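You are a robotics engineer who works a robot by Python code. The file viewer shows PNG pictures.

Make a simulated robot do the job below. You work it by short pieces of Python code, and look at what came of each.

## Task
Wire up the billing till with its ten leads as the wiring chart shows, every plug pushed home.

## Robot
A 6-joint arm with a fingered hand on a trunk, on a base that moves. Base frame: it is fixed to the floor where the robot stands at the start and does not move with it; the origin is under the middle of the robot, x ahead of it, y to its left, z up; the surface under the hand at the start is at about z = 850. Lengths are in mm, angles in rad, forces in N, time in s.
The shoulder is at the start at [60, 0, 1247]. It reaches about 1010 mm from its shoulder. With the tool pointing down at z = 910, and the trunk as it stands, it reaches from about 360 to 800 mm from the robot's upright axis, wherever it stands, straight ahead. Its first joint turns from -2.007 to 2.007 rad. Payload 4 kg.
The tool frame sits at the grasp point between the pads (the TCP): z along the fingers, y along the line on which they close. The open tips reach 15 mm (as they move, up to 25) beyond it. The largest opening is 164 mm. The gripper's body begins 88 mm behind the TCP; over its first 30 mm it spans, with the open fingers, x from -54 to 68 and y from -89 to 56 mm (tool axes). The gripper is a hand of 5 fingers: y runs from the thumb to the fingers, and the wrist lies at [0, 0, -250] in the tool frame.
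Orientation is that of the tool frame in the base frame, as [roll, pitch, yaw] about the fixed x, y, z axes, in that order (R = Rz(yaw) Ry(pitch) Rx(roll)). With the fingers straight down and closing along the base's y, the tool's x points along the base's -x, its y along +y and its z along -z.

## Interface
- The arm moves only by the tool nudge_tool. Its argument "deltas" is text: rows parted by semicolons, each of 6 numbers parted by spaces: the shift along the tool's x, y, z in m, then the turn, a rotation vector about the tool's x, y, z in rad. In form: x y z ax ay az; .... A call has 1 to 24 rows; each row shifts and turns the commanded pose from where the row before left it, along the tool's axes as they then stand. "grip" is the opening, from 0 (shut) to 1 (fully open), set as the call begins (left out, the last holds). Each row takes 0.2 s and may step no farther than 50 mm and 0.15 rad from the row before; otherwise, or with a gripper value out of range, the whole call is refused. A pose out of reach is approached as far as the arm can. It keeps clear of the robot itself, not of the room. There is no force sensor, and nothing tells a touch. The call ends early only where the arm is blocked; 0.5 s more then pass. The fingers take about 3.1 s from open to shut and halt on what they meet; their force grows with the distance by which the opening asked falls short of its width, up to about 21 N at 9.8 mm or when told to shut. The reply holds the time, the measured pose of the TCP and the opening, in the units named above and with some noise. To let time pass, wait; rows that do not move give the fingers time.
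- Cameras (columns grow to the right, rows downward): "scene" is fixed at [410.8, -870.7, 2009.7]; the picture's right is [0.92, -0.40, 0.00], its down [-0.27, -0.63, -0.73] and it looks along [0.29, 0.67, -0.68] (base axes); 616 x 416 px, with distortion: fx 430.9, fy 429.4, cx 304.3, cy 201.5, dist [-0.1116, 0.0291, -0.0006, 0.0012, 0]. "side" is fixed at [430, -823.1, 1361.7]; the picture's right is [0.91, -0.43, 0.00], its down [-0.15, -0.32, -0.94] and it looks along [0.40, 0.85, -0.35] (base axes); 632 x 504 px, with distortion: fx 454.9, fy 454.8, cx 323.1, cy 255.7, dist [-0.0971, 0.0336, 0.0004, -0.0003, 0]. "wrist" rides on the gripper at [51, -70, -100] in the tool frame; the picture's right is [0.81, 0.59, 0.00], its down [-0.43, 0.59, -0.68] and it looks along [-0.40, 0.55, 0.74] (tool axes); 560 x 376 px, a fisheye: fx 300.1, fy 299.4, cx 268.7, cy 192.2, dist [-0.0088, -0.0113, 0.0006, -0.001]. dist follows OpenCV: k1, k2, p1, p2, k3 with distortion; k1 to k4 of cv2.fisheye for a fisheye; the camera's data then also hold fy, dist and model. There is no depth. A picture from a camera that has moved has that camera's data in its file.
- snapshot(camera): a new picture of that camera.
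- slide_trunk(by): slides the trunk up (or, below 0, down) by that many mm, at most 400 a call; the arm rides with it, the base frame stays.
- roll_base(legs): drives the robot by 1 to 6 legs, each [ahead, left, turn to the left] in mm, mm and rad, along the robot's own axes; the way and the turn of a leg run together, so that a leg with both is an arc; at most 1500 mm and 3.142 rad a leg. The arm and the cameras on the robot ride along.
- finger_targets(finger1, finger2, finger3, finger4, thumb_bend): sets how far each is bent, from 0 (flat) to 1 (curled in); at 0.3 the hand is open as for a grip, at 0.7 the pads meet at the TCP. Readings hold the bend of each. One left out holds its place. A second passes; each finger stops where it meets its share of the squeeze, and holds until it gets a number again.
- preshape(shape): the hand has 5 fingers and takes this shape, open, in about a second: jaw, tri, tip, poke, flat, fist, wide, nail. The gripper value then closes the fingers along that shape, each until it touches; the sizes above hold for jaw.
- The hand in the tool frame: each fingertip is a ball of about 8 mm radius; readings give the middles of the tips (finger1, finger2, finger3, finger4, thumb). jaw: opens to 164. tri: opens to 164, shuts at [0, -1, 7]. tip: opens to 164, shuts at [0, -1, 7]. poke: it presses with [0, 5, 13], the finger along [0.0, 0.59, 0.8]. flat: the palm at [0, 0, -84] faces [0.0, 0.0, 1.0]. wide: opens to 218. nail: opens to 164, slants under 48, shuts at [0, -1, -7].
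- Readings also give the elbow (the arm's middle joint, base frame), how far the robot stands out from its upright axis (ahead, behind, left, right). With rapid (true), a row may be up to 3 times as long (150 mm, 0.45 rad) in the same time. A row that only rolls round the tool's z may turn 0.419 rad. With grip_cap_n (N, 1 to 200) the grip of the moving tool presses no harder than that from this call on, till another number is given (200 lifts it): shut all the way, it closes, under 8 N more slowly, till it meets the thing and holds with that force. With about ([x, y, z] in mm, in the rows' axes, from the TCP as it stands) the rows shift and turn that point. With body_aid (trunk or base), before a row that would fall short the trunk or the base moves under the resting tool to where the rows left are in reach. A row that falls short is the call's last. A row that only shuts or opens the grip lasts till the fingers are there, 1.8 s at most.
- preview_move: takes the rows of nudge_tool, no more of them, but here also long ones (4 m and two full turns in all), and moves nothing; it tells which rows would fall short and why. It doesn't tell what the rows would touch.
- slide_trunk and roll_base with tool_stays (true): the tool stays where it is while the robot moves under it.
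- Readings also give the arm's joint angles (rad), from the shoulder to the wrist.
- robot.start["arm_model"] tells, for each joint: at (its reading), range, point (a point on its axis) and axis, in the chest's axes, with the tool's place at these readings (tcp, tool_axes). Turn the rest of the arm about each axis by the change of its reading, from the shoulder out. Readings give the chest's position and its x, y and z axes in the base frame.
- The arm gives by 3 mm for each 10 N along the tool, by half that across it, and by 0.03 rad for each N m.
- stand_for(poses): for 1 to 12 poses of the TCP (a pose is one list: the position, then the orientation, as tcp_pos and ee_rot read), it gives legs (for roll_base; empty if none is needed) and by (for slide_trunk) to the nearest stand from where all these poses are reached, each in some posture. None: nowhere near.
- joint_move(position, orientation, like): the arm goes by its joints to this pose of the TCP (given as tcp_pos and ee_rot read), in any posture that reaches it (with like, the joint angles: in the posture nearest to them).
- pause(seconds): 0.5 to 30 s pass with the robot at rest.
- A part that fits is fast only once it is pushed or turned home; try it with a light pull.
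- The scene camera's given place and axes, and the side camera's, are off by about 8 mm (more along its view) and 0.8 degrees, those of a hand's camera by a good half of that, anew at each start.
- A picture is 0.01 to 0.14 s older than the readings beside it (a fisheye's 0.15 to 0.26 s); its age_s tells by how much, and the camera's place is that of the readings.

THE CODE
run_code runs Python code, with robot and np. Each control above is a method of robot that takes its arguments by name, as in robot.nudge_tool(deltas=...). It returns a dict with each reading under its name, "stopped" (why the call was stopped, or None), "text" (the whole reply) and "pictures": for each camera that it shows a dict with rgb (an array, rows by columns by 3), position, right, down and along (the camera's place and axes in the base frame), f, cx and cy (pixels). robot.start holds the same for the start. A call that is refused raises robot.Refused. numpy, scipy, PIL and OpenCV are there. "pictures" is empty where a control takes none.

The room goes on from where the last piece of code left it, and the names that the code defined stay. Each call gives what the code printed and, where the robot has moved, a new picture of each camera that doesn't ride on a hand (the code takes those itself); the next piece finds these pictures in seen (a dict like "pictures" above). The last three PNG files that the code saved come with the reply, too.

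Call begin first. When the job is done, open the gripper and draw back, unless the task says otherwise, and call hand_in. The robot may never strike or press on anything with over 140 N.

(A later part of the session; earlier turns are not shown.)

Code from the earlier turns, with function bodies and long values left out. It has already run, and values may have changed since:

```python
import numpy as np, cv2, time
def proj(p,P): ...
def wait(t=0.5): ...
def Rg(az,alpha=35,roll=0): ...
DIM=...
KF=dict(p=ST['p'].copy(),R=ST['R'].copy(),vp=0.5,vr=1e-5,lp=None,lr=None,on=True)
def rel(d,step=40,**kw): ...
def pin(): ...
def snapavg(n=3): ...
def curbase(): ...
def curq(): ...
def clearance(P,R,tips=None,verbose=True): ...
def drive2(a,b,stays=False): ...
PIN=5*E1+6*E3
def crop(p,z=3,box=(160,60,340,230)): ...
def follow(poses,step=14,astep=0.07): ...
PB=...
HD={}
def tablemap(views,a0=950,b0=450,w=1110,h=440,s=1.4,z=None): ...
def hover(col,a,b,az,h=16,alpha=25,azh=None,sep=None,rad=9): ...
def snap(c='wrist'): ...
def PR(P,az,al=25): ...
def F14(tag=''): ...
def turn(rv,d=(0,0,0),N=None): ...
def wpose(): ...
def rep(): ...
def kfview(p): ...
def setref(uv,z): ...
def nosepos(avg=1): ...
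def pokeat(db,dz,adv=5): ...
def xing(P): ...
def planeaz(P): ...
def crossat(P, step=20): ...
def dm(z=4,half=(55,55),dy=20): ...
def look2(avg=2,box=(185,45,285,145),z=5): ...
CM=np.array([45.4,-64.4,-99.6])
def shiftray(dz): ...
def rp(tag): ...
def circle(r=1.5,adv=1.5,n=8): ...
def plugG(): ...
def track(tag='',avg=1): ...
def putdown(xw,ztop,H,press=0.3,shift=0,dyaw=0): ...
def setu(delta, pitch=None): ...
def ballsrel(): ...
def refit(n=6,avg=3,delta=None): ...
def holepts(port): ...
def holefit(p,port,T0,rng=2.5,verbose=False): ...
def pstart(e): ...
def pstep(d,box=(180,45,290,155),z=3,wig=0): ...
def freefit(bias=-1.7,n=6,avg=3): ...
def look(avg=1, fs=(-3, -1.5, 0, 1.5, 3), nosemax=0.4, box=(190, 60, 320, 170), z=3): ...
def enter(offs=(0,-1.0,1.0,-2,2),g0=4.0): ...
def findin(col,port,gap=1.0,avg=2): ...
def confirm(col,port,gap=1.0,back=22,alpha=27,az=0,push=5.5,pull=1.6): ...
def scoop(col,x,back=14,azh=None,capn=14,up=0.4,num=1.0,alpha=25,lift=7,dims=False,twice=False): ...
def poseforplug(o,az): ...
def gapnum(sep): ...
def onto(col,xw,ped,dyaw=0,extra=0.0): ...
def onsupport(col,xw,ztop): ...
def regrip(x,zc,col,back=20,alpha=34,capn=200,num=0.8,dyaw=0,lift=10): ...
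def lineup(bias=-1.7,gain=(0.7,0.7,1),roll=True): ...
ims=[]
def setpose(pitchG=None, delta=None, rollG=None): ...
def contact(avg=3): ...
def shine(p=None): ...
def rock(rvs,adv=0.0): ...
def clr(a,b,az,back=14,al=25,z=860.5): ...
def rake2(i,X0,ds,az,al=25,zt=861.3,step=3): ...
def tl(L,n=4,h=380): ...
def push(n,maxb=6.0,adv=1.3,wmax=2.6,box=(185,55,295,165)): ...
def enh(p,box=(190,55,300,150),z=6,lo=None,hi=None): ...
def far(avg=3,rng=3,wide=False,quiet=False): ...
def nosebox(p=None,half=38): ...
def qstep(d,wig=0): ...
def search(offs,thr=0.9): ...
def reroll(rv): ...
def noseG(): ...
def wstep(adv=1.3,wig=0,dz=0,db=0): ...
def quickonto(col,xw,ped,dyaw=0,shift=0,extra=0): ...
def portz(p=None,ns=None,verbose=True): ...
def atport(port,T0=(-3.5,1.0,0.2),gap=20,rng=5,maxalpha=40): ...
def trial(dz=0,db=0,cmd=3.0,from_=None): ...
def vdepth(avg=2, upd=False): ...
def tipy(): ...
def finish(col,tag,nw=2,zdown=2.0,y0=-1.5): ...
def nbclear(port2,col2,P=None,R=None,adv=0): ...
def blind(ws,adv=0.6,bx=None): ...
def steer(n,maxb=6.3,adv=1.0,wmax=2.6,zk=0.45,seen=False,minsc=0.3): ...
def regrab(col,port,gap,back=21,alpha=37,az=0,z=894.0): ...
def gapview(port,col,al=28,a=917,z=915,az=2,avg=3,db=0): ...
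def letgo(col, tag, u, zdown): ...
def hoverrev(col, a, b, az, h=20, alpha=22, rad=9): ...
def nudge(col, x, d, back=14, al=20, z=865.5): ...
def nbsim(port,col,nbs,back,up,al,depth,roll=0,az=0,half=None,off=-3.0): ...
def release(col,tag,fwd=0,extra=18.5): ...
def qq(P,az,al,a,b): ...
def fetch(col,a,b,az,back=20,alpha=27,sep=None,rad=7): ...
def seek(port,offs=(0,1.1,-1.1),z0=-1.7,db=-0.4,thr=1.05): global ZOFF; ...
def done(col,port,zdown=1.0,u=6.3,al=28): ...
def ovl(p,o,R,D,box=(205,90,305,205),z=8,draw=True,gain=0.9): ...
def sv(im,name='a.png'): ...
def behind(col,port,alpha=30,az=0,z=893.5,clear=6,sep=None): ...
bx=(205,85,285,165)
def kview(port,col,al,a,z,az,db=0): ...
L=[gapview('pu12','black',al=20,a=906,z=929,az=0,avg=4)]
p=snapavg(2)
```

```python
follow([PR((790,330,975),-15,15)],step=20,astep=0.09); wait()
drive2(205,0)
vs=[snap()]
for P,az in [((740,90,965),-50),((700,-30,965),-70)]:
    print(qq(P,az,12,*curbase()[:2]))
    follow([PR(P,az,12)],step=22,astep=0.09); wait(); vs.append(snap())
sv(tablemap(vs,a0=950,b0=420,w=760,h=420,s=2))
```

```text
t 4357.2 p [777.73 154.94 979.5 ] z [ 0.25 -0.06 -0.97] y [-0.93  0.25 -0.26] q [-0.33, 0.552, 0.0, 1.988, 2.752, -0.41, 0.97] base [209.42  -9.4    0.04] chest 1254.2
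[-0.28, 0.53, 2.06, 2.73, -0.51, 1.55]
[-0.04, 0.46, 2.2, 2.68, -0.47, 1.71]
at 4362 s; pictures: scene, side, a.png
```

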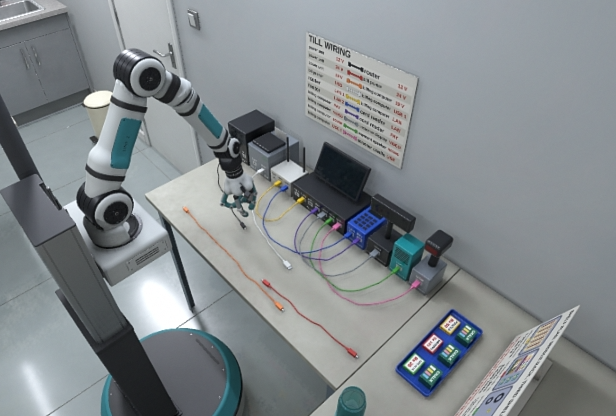

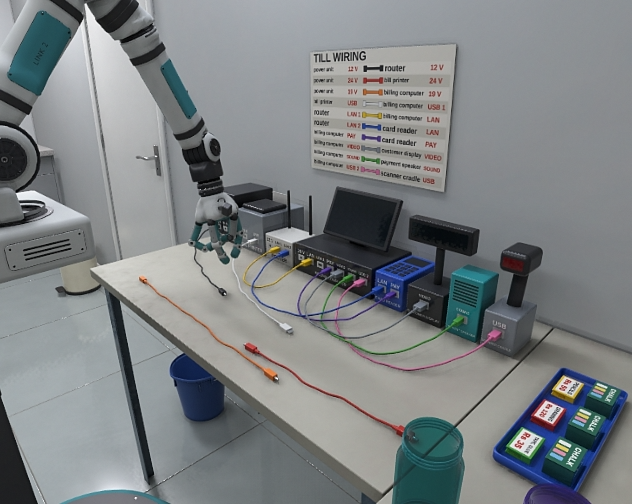

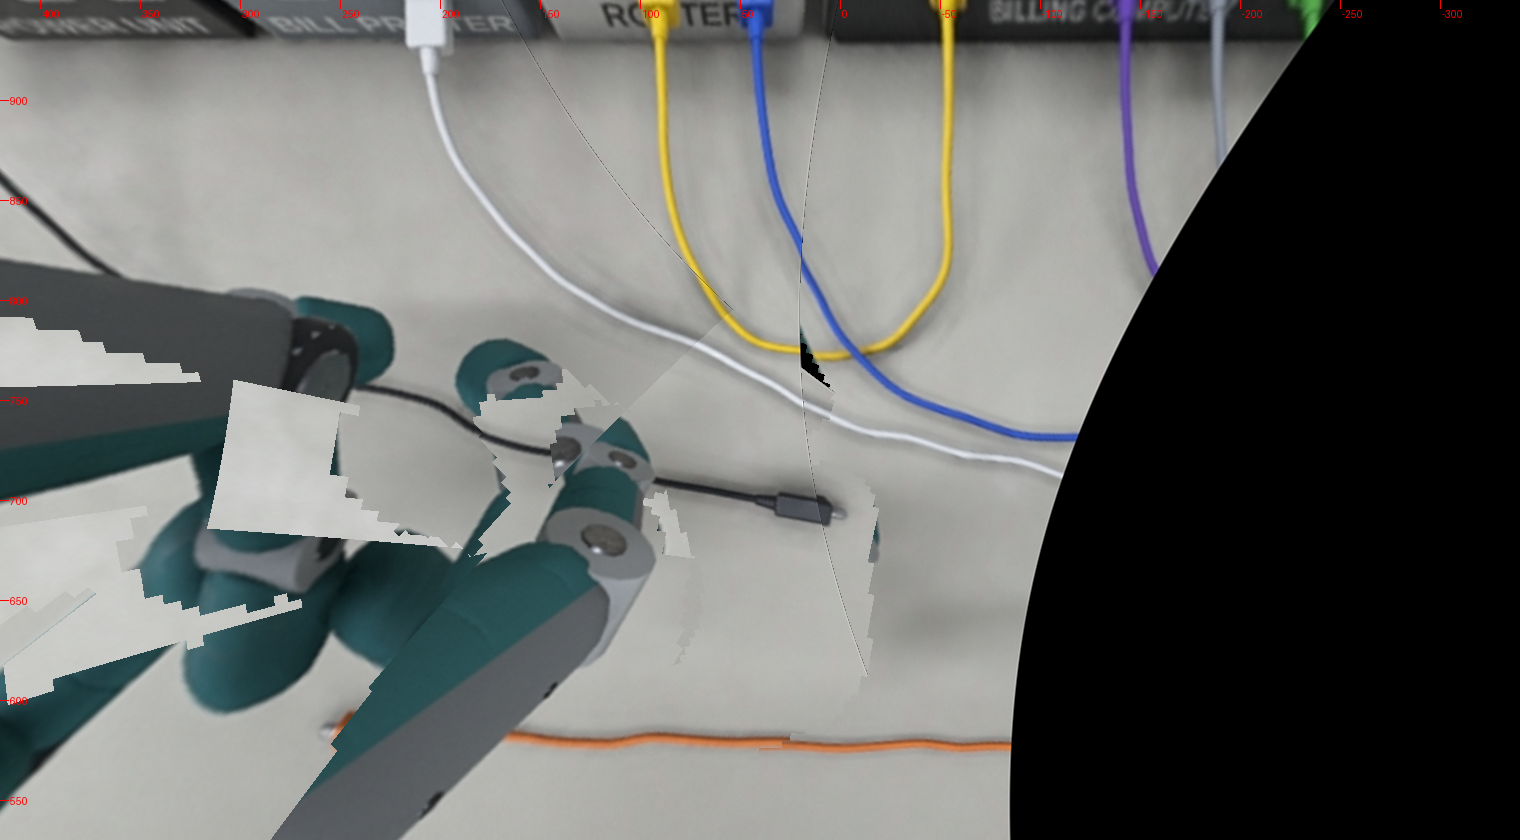

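```python
print(qq((698,30,880),-99,27,*curbase()[:2]))
follow([PR((700,30,915),-99,26)],step=16,astep=0.09); wait()
L=fetch('black',694,5,-99,back=22,alpha=27)
sv(tl(L,2,500))
```

```text
[-0.3, 0.83, 1.92, 2.5, -0.73, 2.62]
gap 0.661 [  5.1 -14.8   6.7   5.3  16.8   8.1]
plug [693.89   5.66] -100.21045466421948 score 0.39
touch at 860.5 read 861.3 [-1.3 -1.3 -0.7  1.2  1.1 -1.2]
[  4.9 -16.3   5.7   5.9  15.9   7.1]
front centre rel pinch (f,l,u) [21.93  0.83 -2.75] roll,pitch(down+),yaw [0.07 2.31 0.27]
light t4379.0 [-12.5  -3.1   6.6] [14.  -4.7  7. ] 0.67 0.66
curl t4381.5 [-11.2  -1.9   4.6] [13.3 -3.1  5.5] 0.69 0.68
lift t4384.8 [-11.5  -0.5   5.8] [12.4 -1.5  5.5] 0.7 0.68
(array([20.37,  2.11, -6.05]), array([-0.7,  3. ,  2.4])) balls [-24.4  -1.6   3.4] sc 0.35
set (array([20.27,  2.48, -6.9 ]), array([0.1, 5. , 3.2])) balls [-24.6  -1.6   3.4]
at 4385 s; pictures: scene, side, a.png
```

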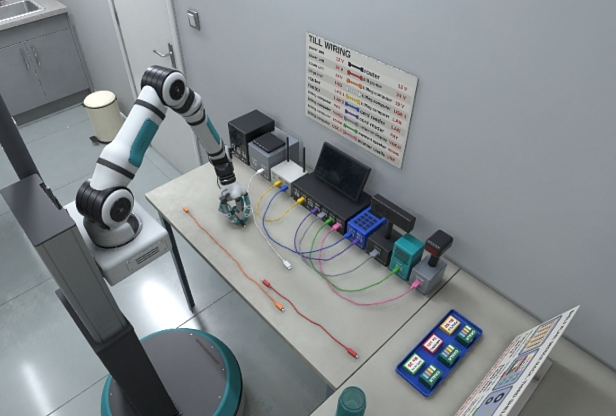

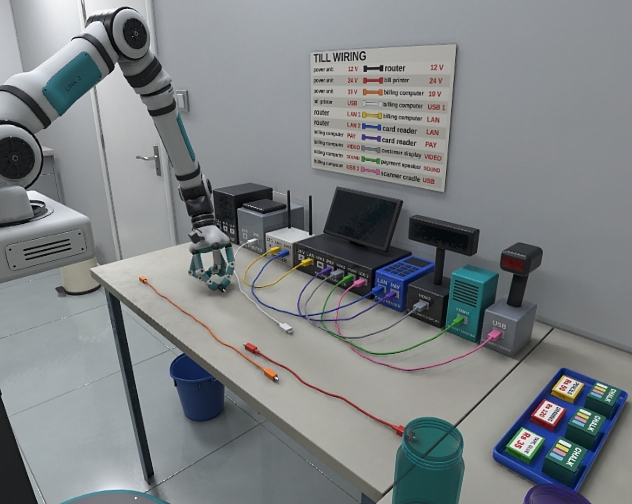

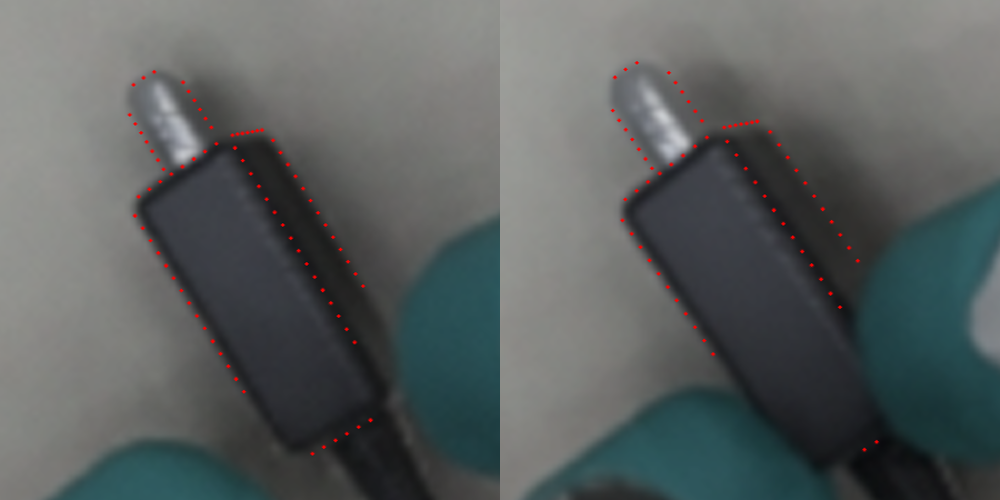

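```python
follow([PR((705,40,910),-95,27),PR((760,70,925),-55,28),PR((830,112,915),-8,29)],step=14); wait(); track()
setpose(4.3,3.4,0)
r,L2=seek('ro12',offs=(0,-1.1,1.1),z0=-1.9,db=-0.3)
print(nbclear('roL1','yellow',adv=12))
sv(tl(L2,4,450))
```

```text
(array([20.41,  2.61, -6.91]), array([0.1, 5. , 3.3])) sc 0.61
set (array([20.43,  2.49, -6.61]), array([-0. ,  4.3,  3.1])) balls [-24.7  -1.6   3.4]
clear at home 16.7 [-0.23  0.84  1.84  1.41 -0.16  2.01]
far: nose-port [-18.74  -0.41  -0.26] T [-4.5  1.7 -1.9] hole 0.37 edge-hole [ 0.2 -0.3] rpy [-0.3  0.   0.1] sc 0.44
port free z [[-4.4, 1.6, -2.1], [-4.9, 1.4, -0.9], [-5.3, 1.3, 1.4]]
far: nose-port [-18.47  -0.27  -0.86] T [-4.8  1.6 -1.3] hole 0.37 edge-hole [ 0.1 -0.2] rpy [-0.3  0.   0.1] sc 0.43
trial dz 0.0 db -0.3 | berr [-0.89  0.3 ] back 0.04 1.28 9.00 nose left -0.13 -0.13 sc 0.35
trial dz -1.1 db -0.3 | berr [0.21 0.54] back 0.03 0.48 0.95 nose left 0.27 0.48 sc 0.38
entered (-1.1, -0.3)
(np.float64(6.1), 0)
at 4414 s; pictures: scene, side, a.png
```

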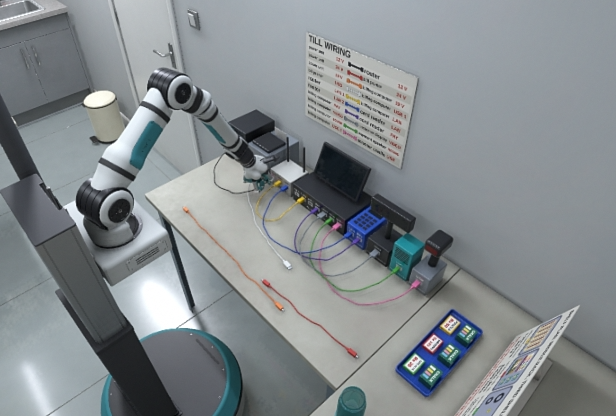

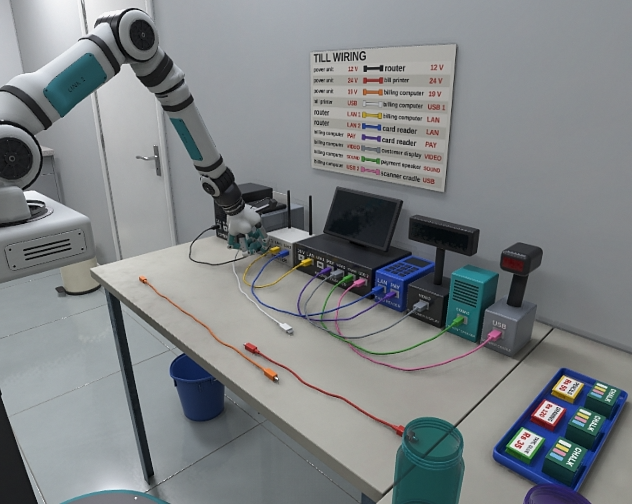

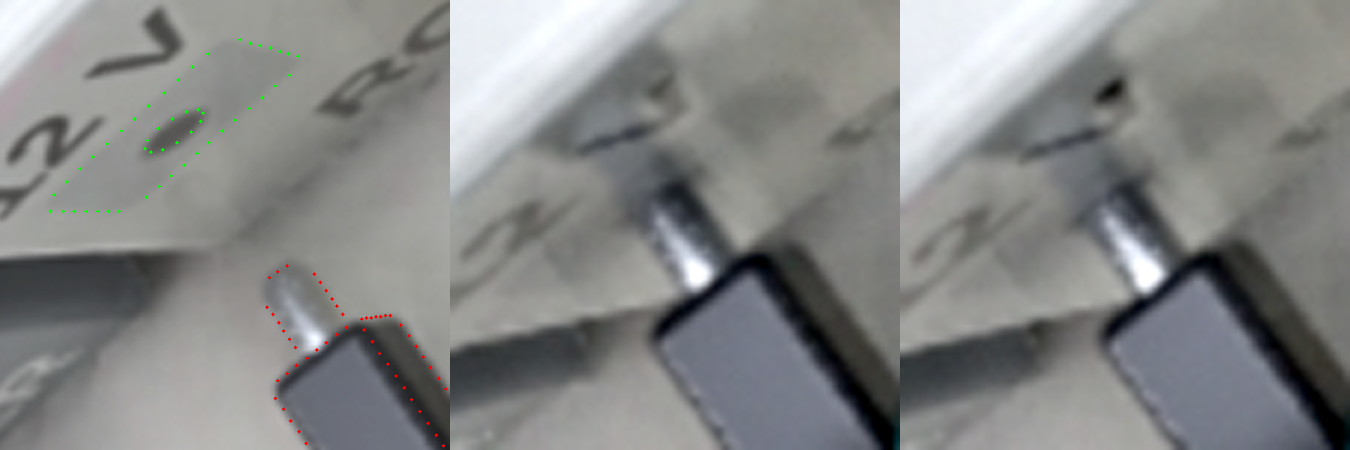

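```python
ims.clear()
r=steer(13,maxb=7.0,adv=1.2,minsc=0.22,zk=0.38,wmax=2.4)
print(nbclear('roL1','yellow'))
sv(tl(ims[-7:]+[enh(HD['p'],box=(195,65,335,205),z=4)],4,450))
```

```text
cmd 4.2 back 1.78 dep 1.43 noseL 2.97 yaw 4.8 sc 0.35
cmd 5.4 back 2.16 dep 2.04 noseL 1.98 yaw 3.1 sc 0.42
cmd 6.6 back 2.71 dep 2.39 noseL 3.20 yaw 4.9 sc 0.39
cmd 7.8 back 3.26 dep 2.74 noseL 3.77 yaw 6.2 sc 0.37
cmd 9.0 back 3.49 dep 3.58 noseL 2.57 yaw 4.3 sc 0.37
cmd 10.2 back 4.15 dep 3.76 noseL 2.90 yaw 4.8 sc 0.40
cmd 11.4 back 4.53 dep 4.37 noseL 2.32 yaw 4.2 sc 0.39
cmd 12.6 back 5.47 dep 4.11 noseL 2.79 yaw 4.7 sc 0.37
cmd 13.8 back 5.86 dep 4.71 noseL 2.45 yaw 4.6 sc 0.36
cmd 15.0 back 6.27 dep 5.27 noseL 1.69 yaw 3.0 sc 0.36
cmd 15.5 back 6.24 dep 5.82 noseL 1.67 yaw 2.3 sc 0.33
cmd 16.0 back 7.26 dep 4.74 noseL 2.14 yaw 4.5 sc 0.27
 t4452.4 [-9.4  3.   3. ] [12.5  1.4  4.7] 0.71 0.69
(np.float64(9.7), 0)
at 4452 s; pictures: scene, side, a.png
```

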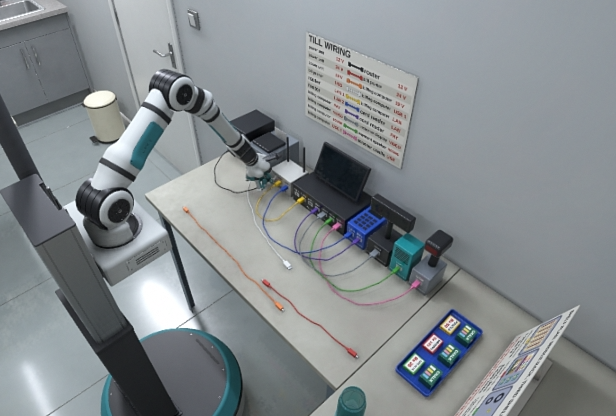

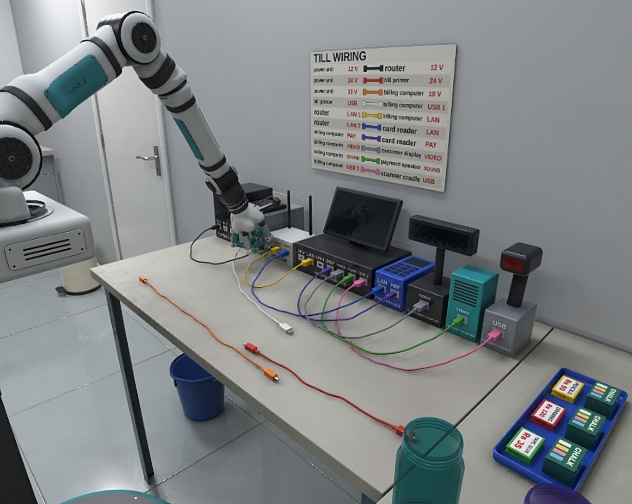

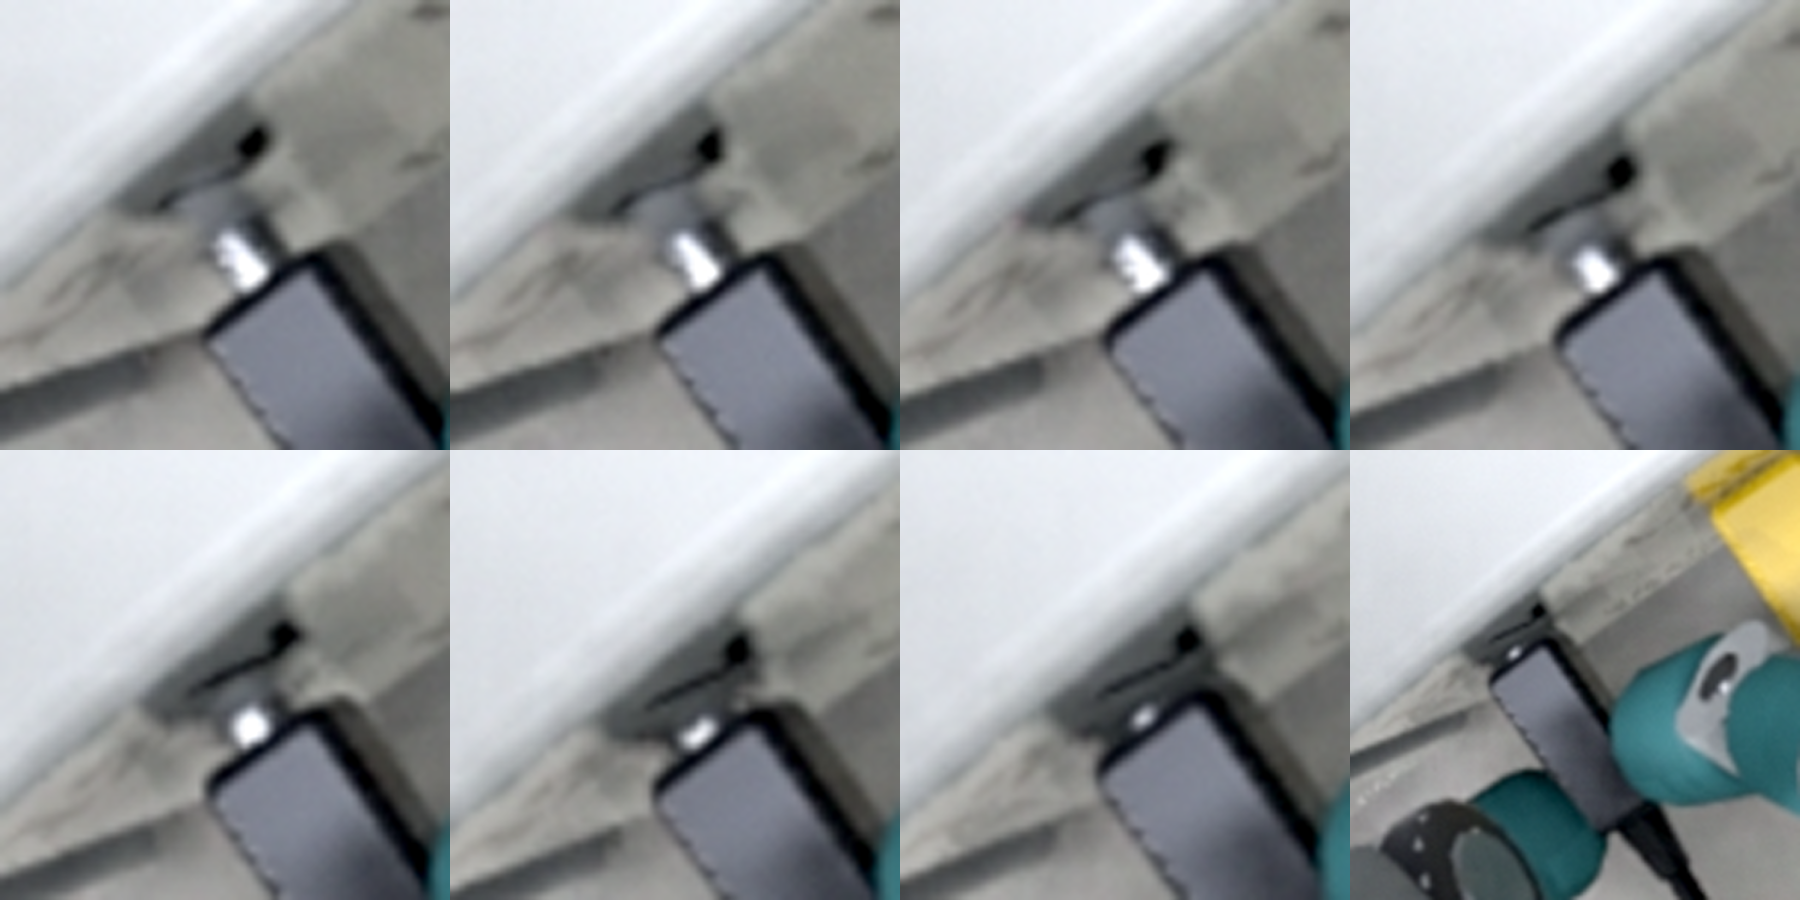

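```python
bx=(215,90,275,150)
L=blind((2.4,2.4,2.4,2.0,1.5,0.9),0.45,bx)
sv(tl(L,3,480))
```

```text
t4471.8 [-8.7  4.1  2.7] [13.7  0.6  4.4] 0.72 0.68
at 4472 s; pictures: scene, side, a.png
```

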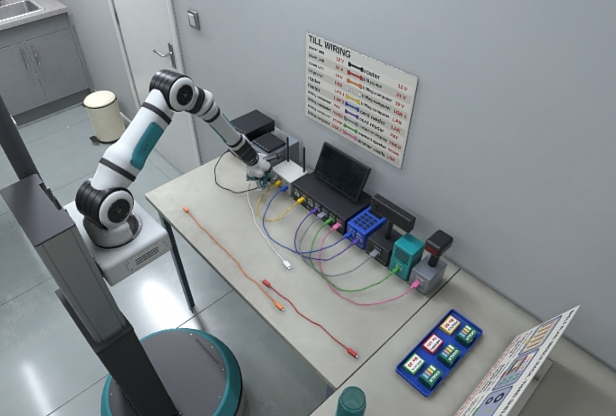

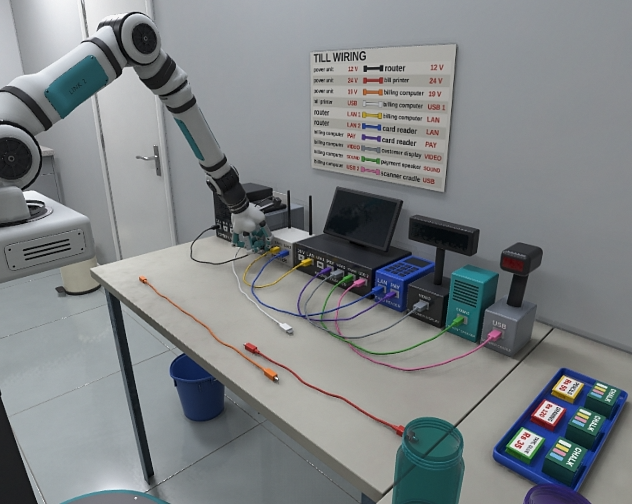

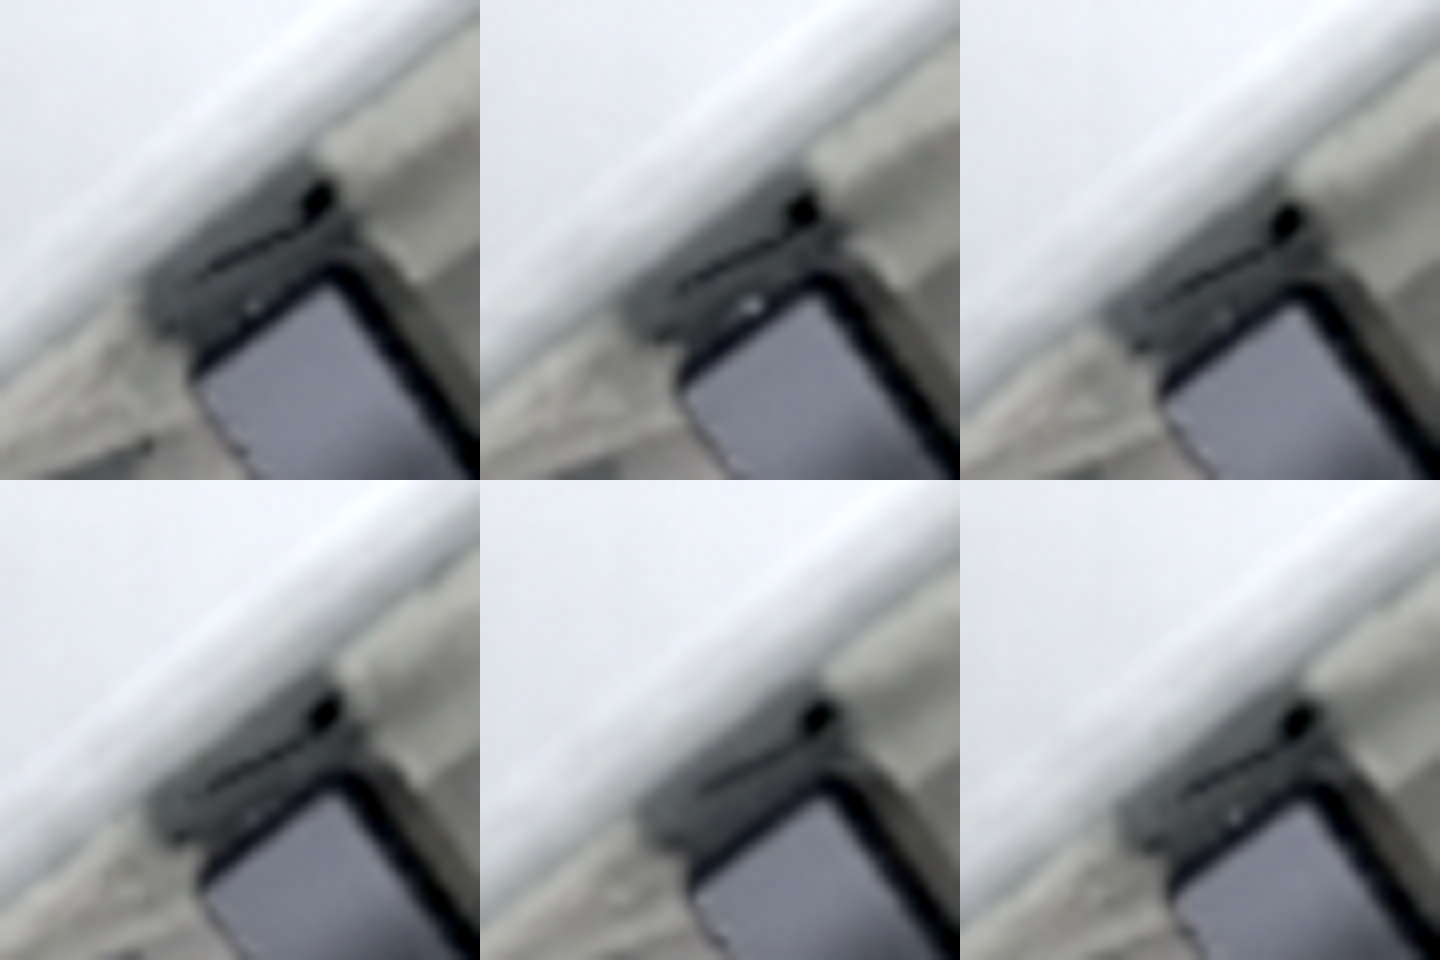

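```python
L=[letgo('black','ro12',6.6,1.4)]
print(kview('ro12','black',22,915,917,0))
L.append(gapview('ro12','black',al=22,a=915,z=917,az=0,avg=4))
L.append(gapview('roL1','yellow',al=22,a=915,z=917,az=0,avg=4))
L.append(gapview('roL2','blue',al=22,a=915,z=917,az=0,avg=4))
rel([-50,0,25],step=12)
sv(tl(L,4,460))
```

```text
tipy -0.6
open t4476.0 [-16.2  -5.    6. ] [16.  -5.1  6.3] 0.66 0.66
['sSND', 'scUSB', 'purpleR', 'cUSB2', 'cPAY', 'cSND', 'crLAN', 'dVID', 'cVID', 'cLAN', 'roL2', 'roL1', 'prUSB', 'pu12', 'ro12']
(np.float64(-0.02), np.float64(-0.33), 13.8)
would fall short: row 1 (row 1: the arm can't take that pose from this posture; short by 20.0 mm and 0.122 rad; another posture of the arm reaches the last pose; with body_aid the robot looks for a place from which the rows are in reach)
fingertips at the last pose, as now bent (base frame): [[829.0, 399.0, 917.0], [792.0, 386.0, 942.0], [781.0, 416.0, 942.0], [818.0, 429.0, 917.0], [779.0, 398.0, 948.0]]
Traceback (most recent call last):
  File "code373", line 3, in <module>
    L.append(gapview('ro12','black',al=22,a=915,z=917,az=0,avg=4))
             ~~~~~~~^^^^^^^^^^^^^^^^^^^^^^^^^^^^^^^^^^^^^^^^^^^^^
  File "code286", line 4, in gapview
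    go(P,R,step=12); wait(); p=kfview(snapavg(avg)); X=np.array([933.5,PB[port]+1,893+DIM[col][2]/2]); u,v=proj(p,X)[0].round().astype(int)
    ~~^^^^^^^^^^^^^
  File "code39", line 6, in go
    if not check(np.array(P,float)-R@PIN,R): raise RuntimeError('reach')
                                             ^^^^^^^^^^^^^^^^^^^^^^^^^^^
RuntimeError: reach
at 4480 s; pictures: scene, side
```

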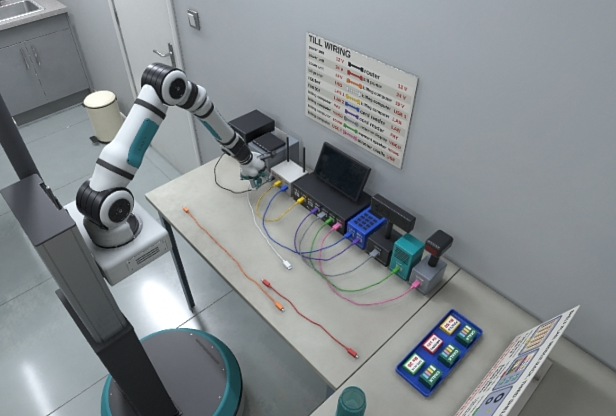

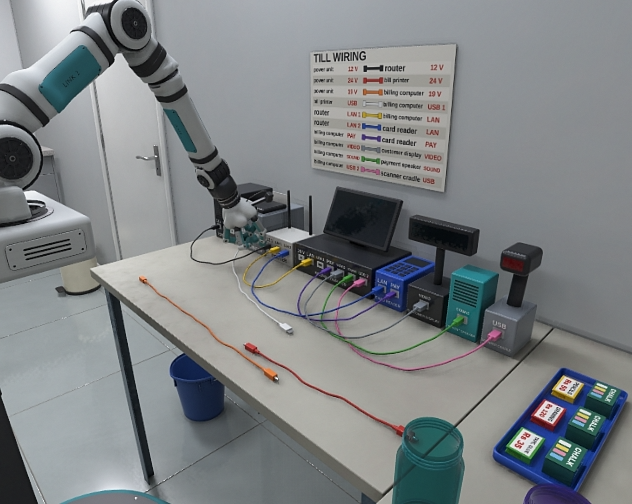

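```python
def gap2(port,col,az=-12,kt=-0.035,z=918,a=913,db=0,avg=4,half=22,zoom=10,minc=6):
    best=None
    for zz in (z,z+6,z+12,z+18,z+26):
        for al in np.arange(36,5,-1.0):
            k,_,c=kview(port,col,al,a,zz,az,db)
            if c<minc: break
            if best is None or (k>best[0]+0.015 and best[0]<kt): best=(k,al,zz,c)
        if best and best[0]>=kt: break
    k,al,zz,c=best
    P=np.array([a,PB[port]+db,zz]); P0=pin()
    if abs(P0[2]-zz)>3 and zz>P0[2]: rel([0,0,zz-P0[2]],step=8)
    follow([PR(P,az,al)],step=12,astep=0.06); wait(); p=kfview(snapavg(avg)); X=np.array([933.5,PB[port]+1,893+DIM[col][2]/2]); u,v=proj(p,X)[0].round().astype(int)
    r=p['position']-X; print(port,'al %d z %d k %.2f clear %.0f'%(al,zz,r[0]/r[2],c),end='; '); GV[port]=p
    im=enh(p,box=(u-half,max(v-half,0),u+half,max(v-half,0)+2*half),z=zoom); cv2.putText(im,port,(5,25),cv2.FONT_HERSHEY_SIMPLEX,0.9,(255,0,0),2); return im
GV={}
L=L[:1]
L.append(gap2('ro12','black',az=-12)); L.append(gap2('roL1','yellow',az=-14)); L.append(gap2('roL2','blue',az=-17))
rel([-50,0,25],step=12)
sv(tl(L,4,460))
```

```text
ro12 al 18 z 930 k -0.04 clear 6; roL1 al 16 z 918 k -0.03 clear 9; roL2 al 14 z 918 k -0.03 clear 7;
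at 4492 s; pictures: scene, side, a.png
```

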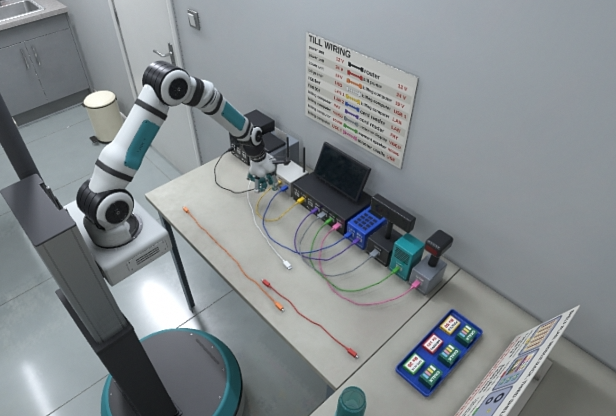

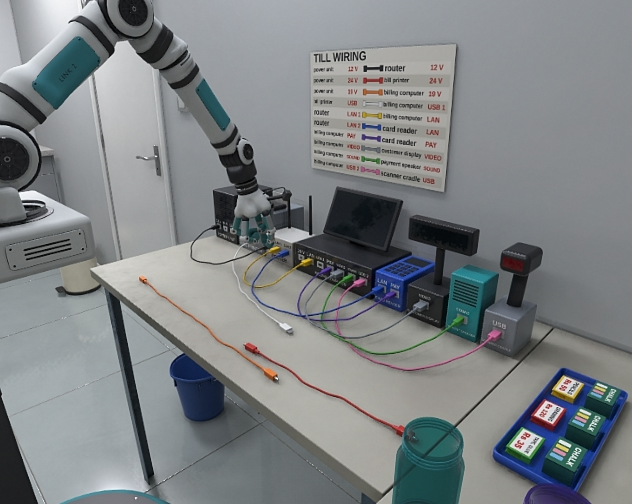

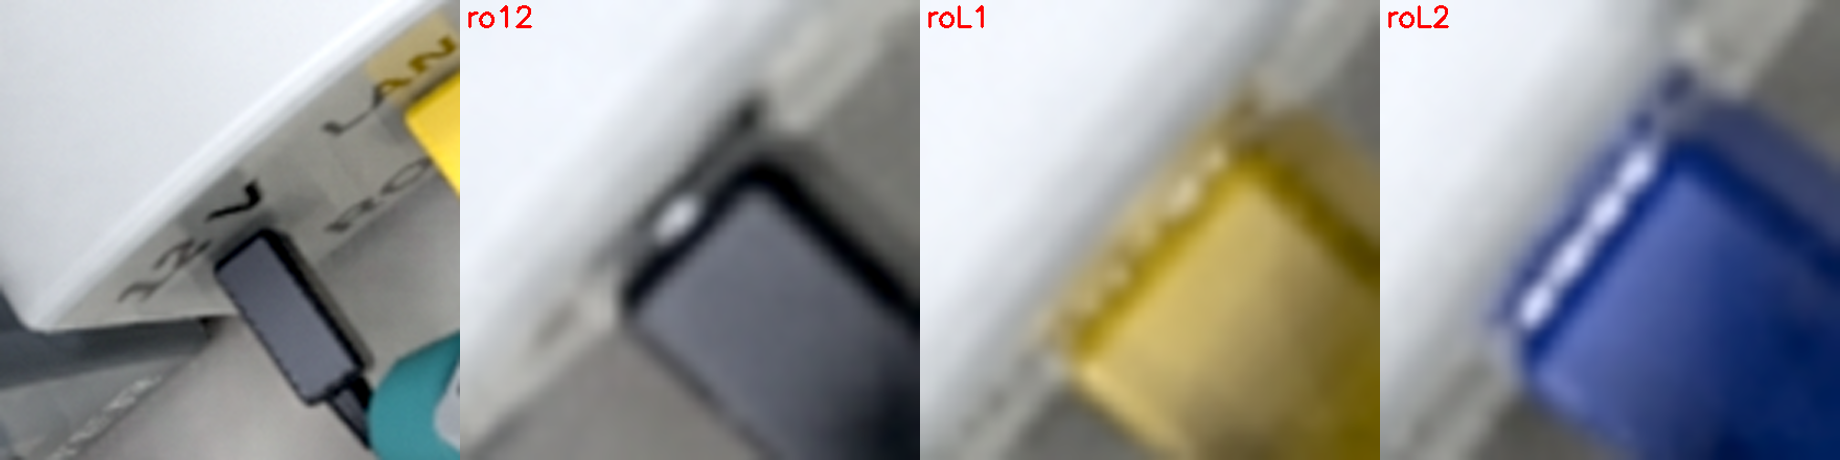

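```python
follow([PR((790,60,965),-20,20)],step=20,astep=0.08); wait()
crossat((790,60,965))
follow([PR((740,110,965),50,22)],step=20,astep=0.09); wait()
drive2(150,100)
print(qq((580,225,880),90,27,*curbase()[:2]))
follow([PR((600,222,935),85,25),PR((583,222,910),90,26)],step=18,astep=0.09); wait(); print(curq())
p,x,im=hover('orange',580,249,90,alpha=26,sep=31,rad=8)
sv(tl([im,crop(p,2)],2,500))
```

```text
cross at [790  60 965] az 7.6 alpha 25.1
[-0.02  0.51  2.19  1.43  0.12  1.45]
t 4503.1 p [674.01 215.23 969.5 ] z [ 0.25  0.29 -0.93] y [-0.6  -0.71 -0.38] q [-0.042, 0.482, 0.0, 2.215, 1.049, 0.314, 1.361] base [144.96 106.87   0.04] chest 1253.9
[0.05, 0.72, 2.24, 1.2, 0.51, 0.4]
[0.05 0.62 2.27 1.09 0.52 0.53]
gap 0.661 [  6.1 -15.4   6.8   4.7  16.    5.8]
plug [581.12 248.5 ] 88.54117371653744 score 0.52
at 4510 s; pictures: scene, side, a.png
```

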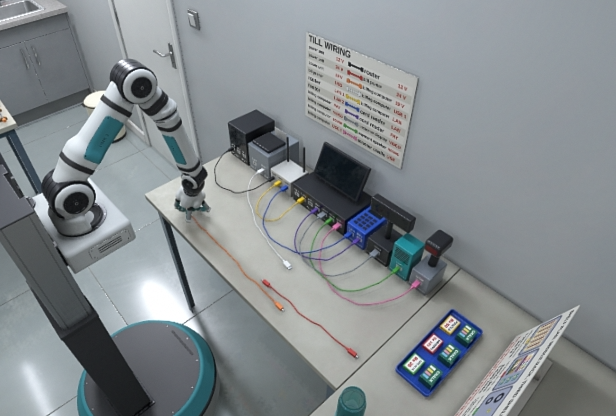

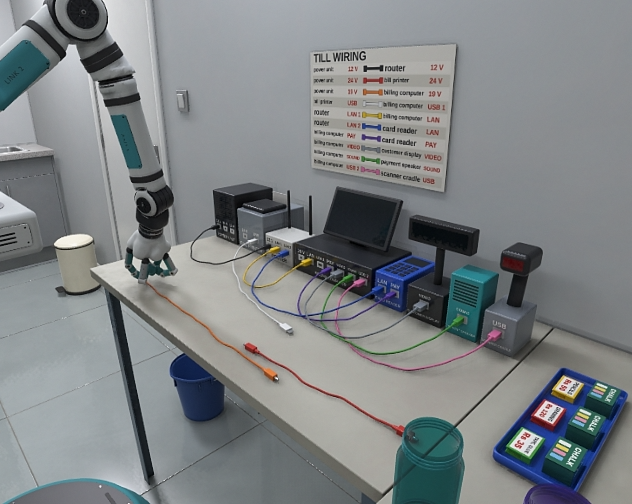

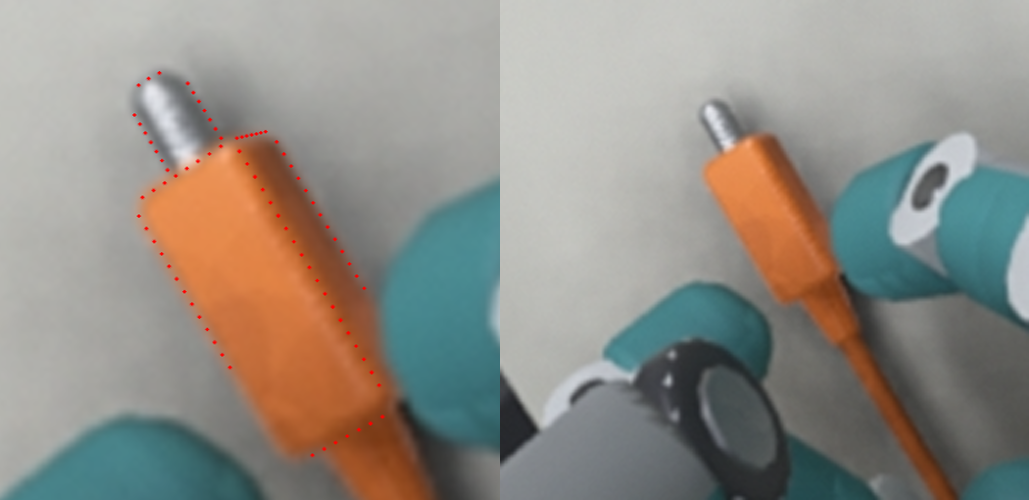

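```python
ims.clear(); im1=scoop('orange',x,back=21,capn=200,num=0.8,twice=True,alpha=28,lift=10,up=0.2)
assert HD['score']>0.15
setpose(5.5,3.4,0)
follow([PR((590,260,900),88,28),PR((640,310,920),75,28),PR((720,325,930),55,28)],step=14); wait(); track('1')
sv(tl([im1],1,400))
```

```text
touch at 861.0 read 862.6 [ 0.   0.   0.   0.2 -1.3  0. ]
[  6.1 -15.4   6.8   5.4  15.1   6.8]
front centre rel pinch (f,l,u) [21.58 -1.17 -6.45] roll,pitch(down+),yaw [-0.07  2.94 -0.33]
light t4519.2 [-12.9  -4.1   6.4] [14.1 -5.3  5.9] 0.67 0.66
curl t4521.3 [-11.1  -1.9   6.2] [12.1 -2.9  5.7] 0.69 0.68
lift t4524.6 [-11.2  -0.5   4.5] [11.9 -2.4  6.4] 0.69 0.68
(array([16.11,  1.19, -5.47]), array([1.9, 6.8, 1.8])) balls [-20.   -0.8   2.2] sc 0.55
set (array([16.28,  1.51, -6.32]), array([-0. ,  5.5,  1.5])) balls [-20.2  -1.3   3.4]
1 (array([16.26,  1.72, -6.32]), array([0.1, 5.5, 2.3])) sc 0.69
at 4529 s; pictures: scene, side, a.png
```

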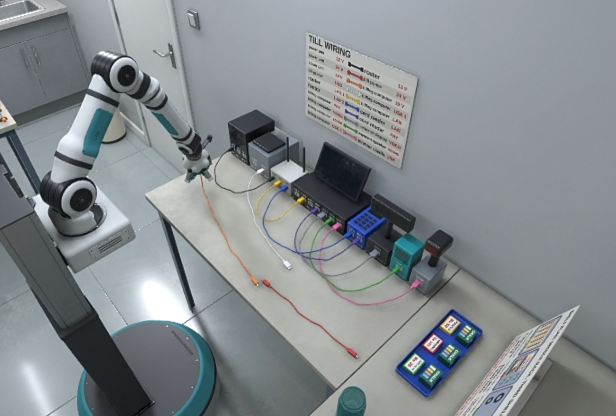

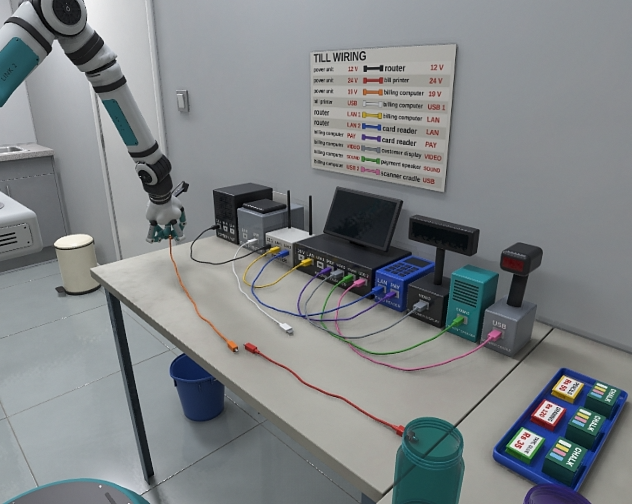

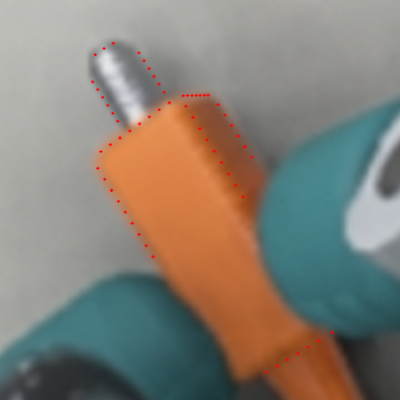

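```python
drive2(208,107); print(pin())
crossat((790,324,932)); track('x')
follow([PR((835,321,915),0,30)],step=12); wait(); track('3')
r,L2=seek('pu19',offs=(-0.4,-1.5,0.7),z0=-2.1,db=-0.3)
sv(tl(L2,4,450))
```

```text
t 4531.3 p [776.88 318.05 933.6 ] z [ 0.27  0.39 -0.88] y [-0.5  -0.72 -0.47] q [-0.213, 0.672, 0.0, 2.04, 1.443, 0.314, 1.056] base [211.45 109.48   0.04] chest 1253.9
[781.04 323.98 930.66]
cross at [790 324 932] az 22.5 alpha 24.9
[-0.41  0.65  2.05  1.76 -0.11  1.62]
x (array([16.17,  2.12, -6.32]), array([0.1, 5.5, 2.7])) sc 0.56
3 (array([16.07,  2.13, -6.31]), array([0.1, 5.5, 2.8])) sc 0.60
clear at home 11.8 [-0.38  0.88  1.75  1.69 -0.24  1.86]
far: nose-port [-19.39   0.47   0.06] T [-4.   0.4 -2.1] hole 0.38 edge-hole [0.2 0.1] rpy [-0.2  0.   0.1] sc 0.57
port free z [[-4.0, 0.3, -1.9], [-4.1, 0.3, -1.8], [-4.1, 0.2, -1.7]]
far: nose-port [-19.27   0.61  -0.14] T [-4.1  0.2 -1.9] hole 0.38 edge-hole [0.2 0.2] rpy [-0.2  0.   0.1] sc 0.59
trial dz -0.4 db -0.3 | berr [-0.05 -0.5 ] back 0.02 2.02 9.00 nose left -0.42 -0.42 sc 0.58
trial dz -1.5 db -0.3 | berr [0.31 0.42] back 0.41 1.96 9.00 nose left -0.49 -0.49 sc 0.53
trial dz 0.7 db -0.3 | berr [1.09 0.57] back 0.06 1.21 9.00 nose left -0.18 -0.18 sc 0.52
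entered None
at 4567 s; pictures: scene, side, a.png
```

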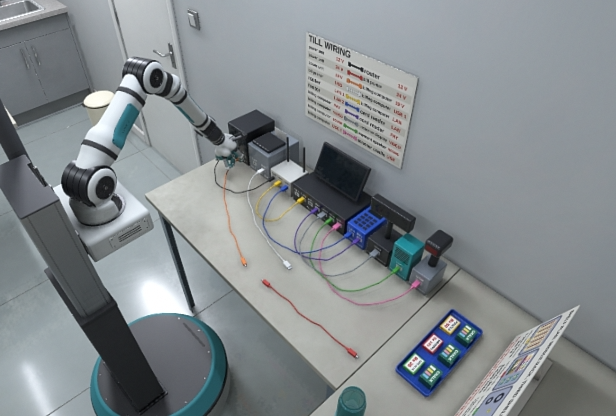

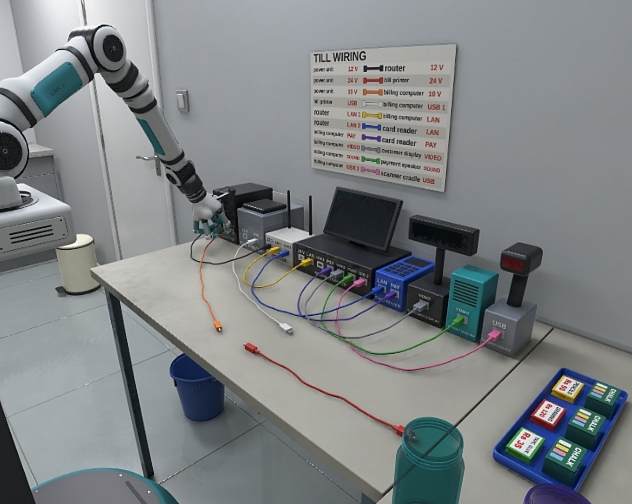

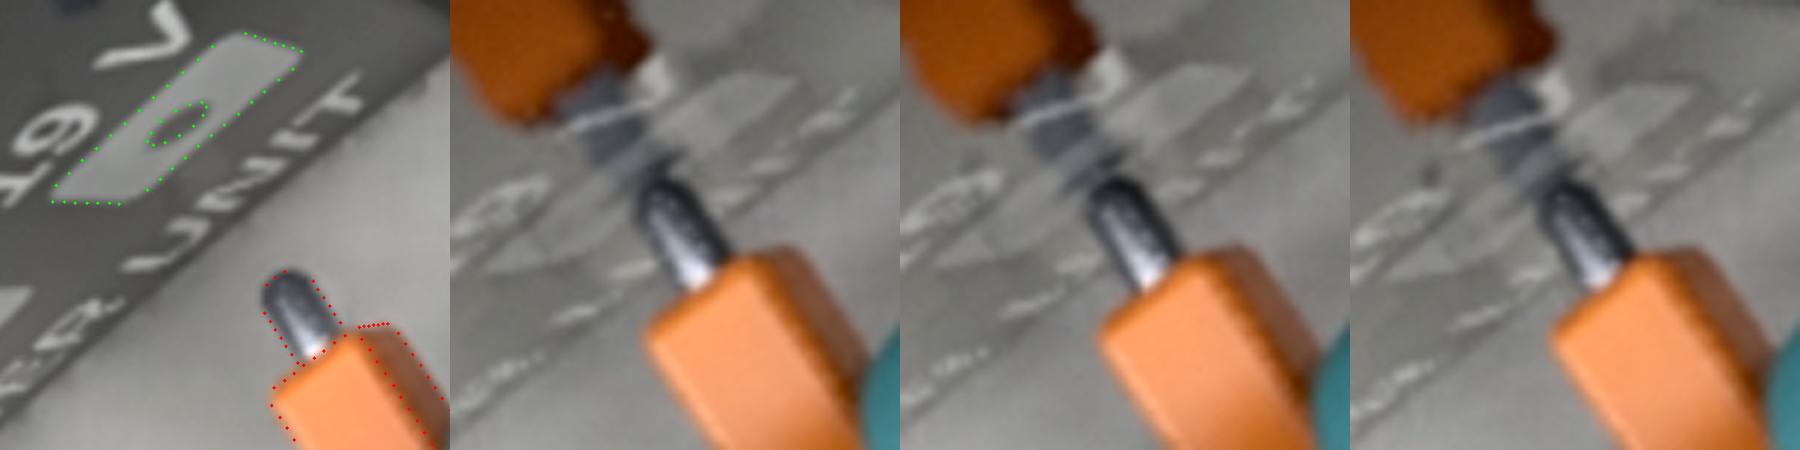

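```python
ims.clear(); r=search([(1.9,-0.7),(3.0,-1.1)],thr=1.15); print(r)
sv(tl(ims,3,550))
```

```text
trial dz 1.9 db -0.7 | berr [2.15 1.25] back -0.16 0.63 1.45 nose left -0.22 -0.57 sc 0.56
trial dz 3.0 db -1.1 | berr [-2.27 -1.1 ] back 0.13 0.57 1.25 nose left 0.66 1.45 sc 0.55
None
at 4585 s; pictures: scene, side, a.png
```

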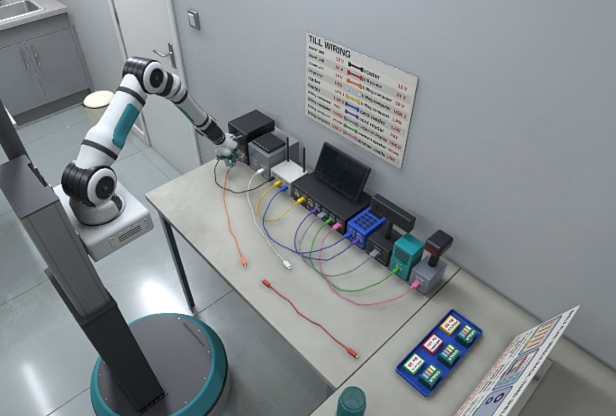

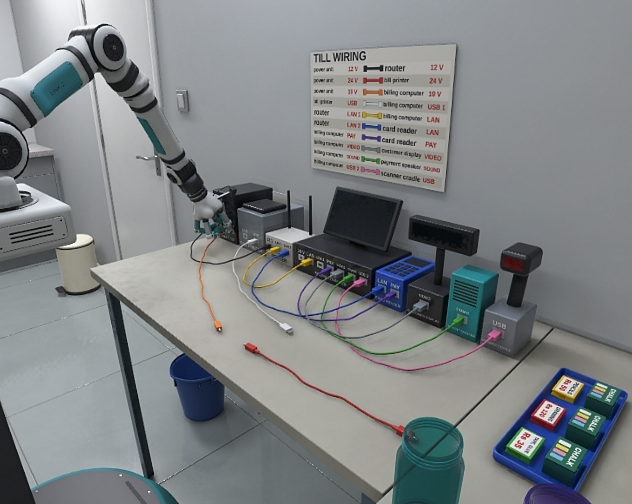

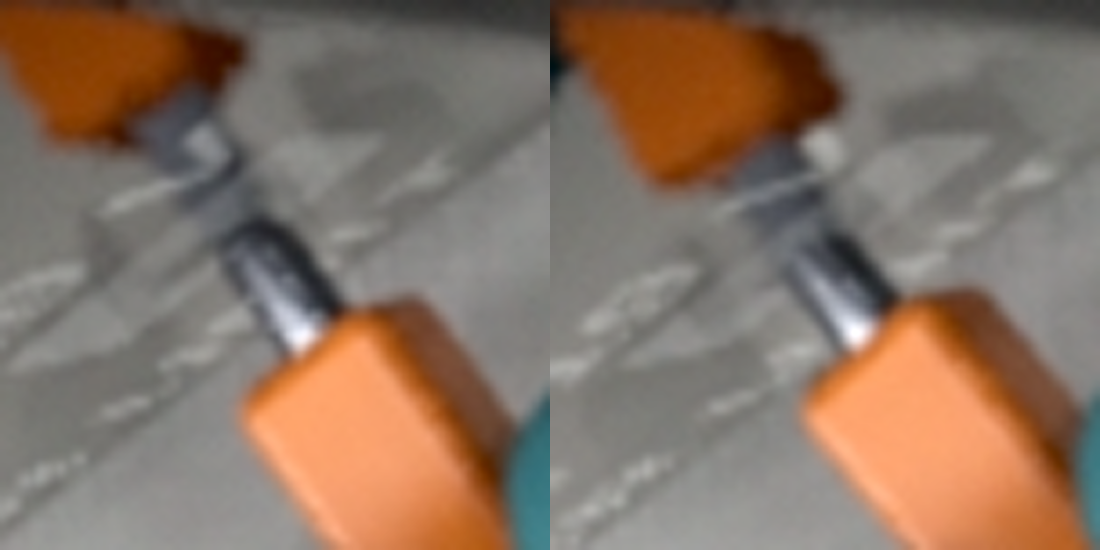

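```python
ims.clear()
wstep(0.6,1.2,-0.2,1.0); wstep(0.9,1.5,0.2,0); wstep(0.9,1.7,0.2,0)
F14()
sv(tl(ims,3,550))
```

```text
cmd 3.6 back 1.21 dep 1.72 noseL 3.64 yaw 6.2 sc 0.58
cmd 4.5 back 1.50 dep 2.17 noseL 3.50 yaw 5.9 sc 0.56
cmd 5.4 back 1.93 dep 2.40 noseL 2.76 yaw 4.8 sc 0.56
 t4594.2 [-10.    1.5   4.2] [13.3  0.   5.4] 0.7 0.69
at 4594 s; pictures: scene, side, a.png
```

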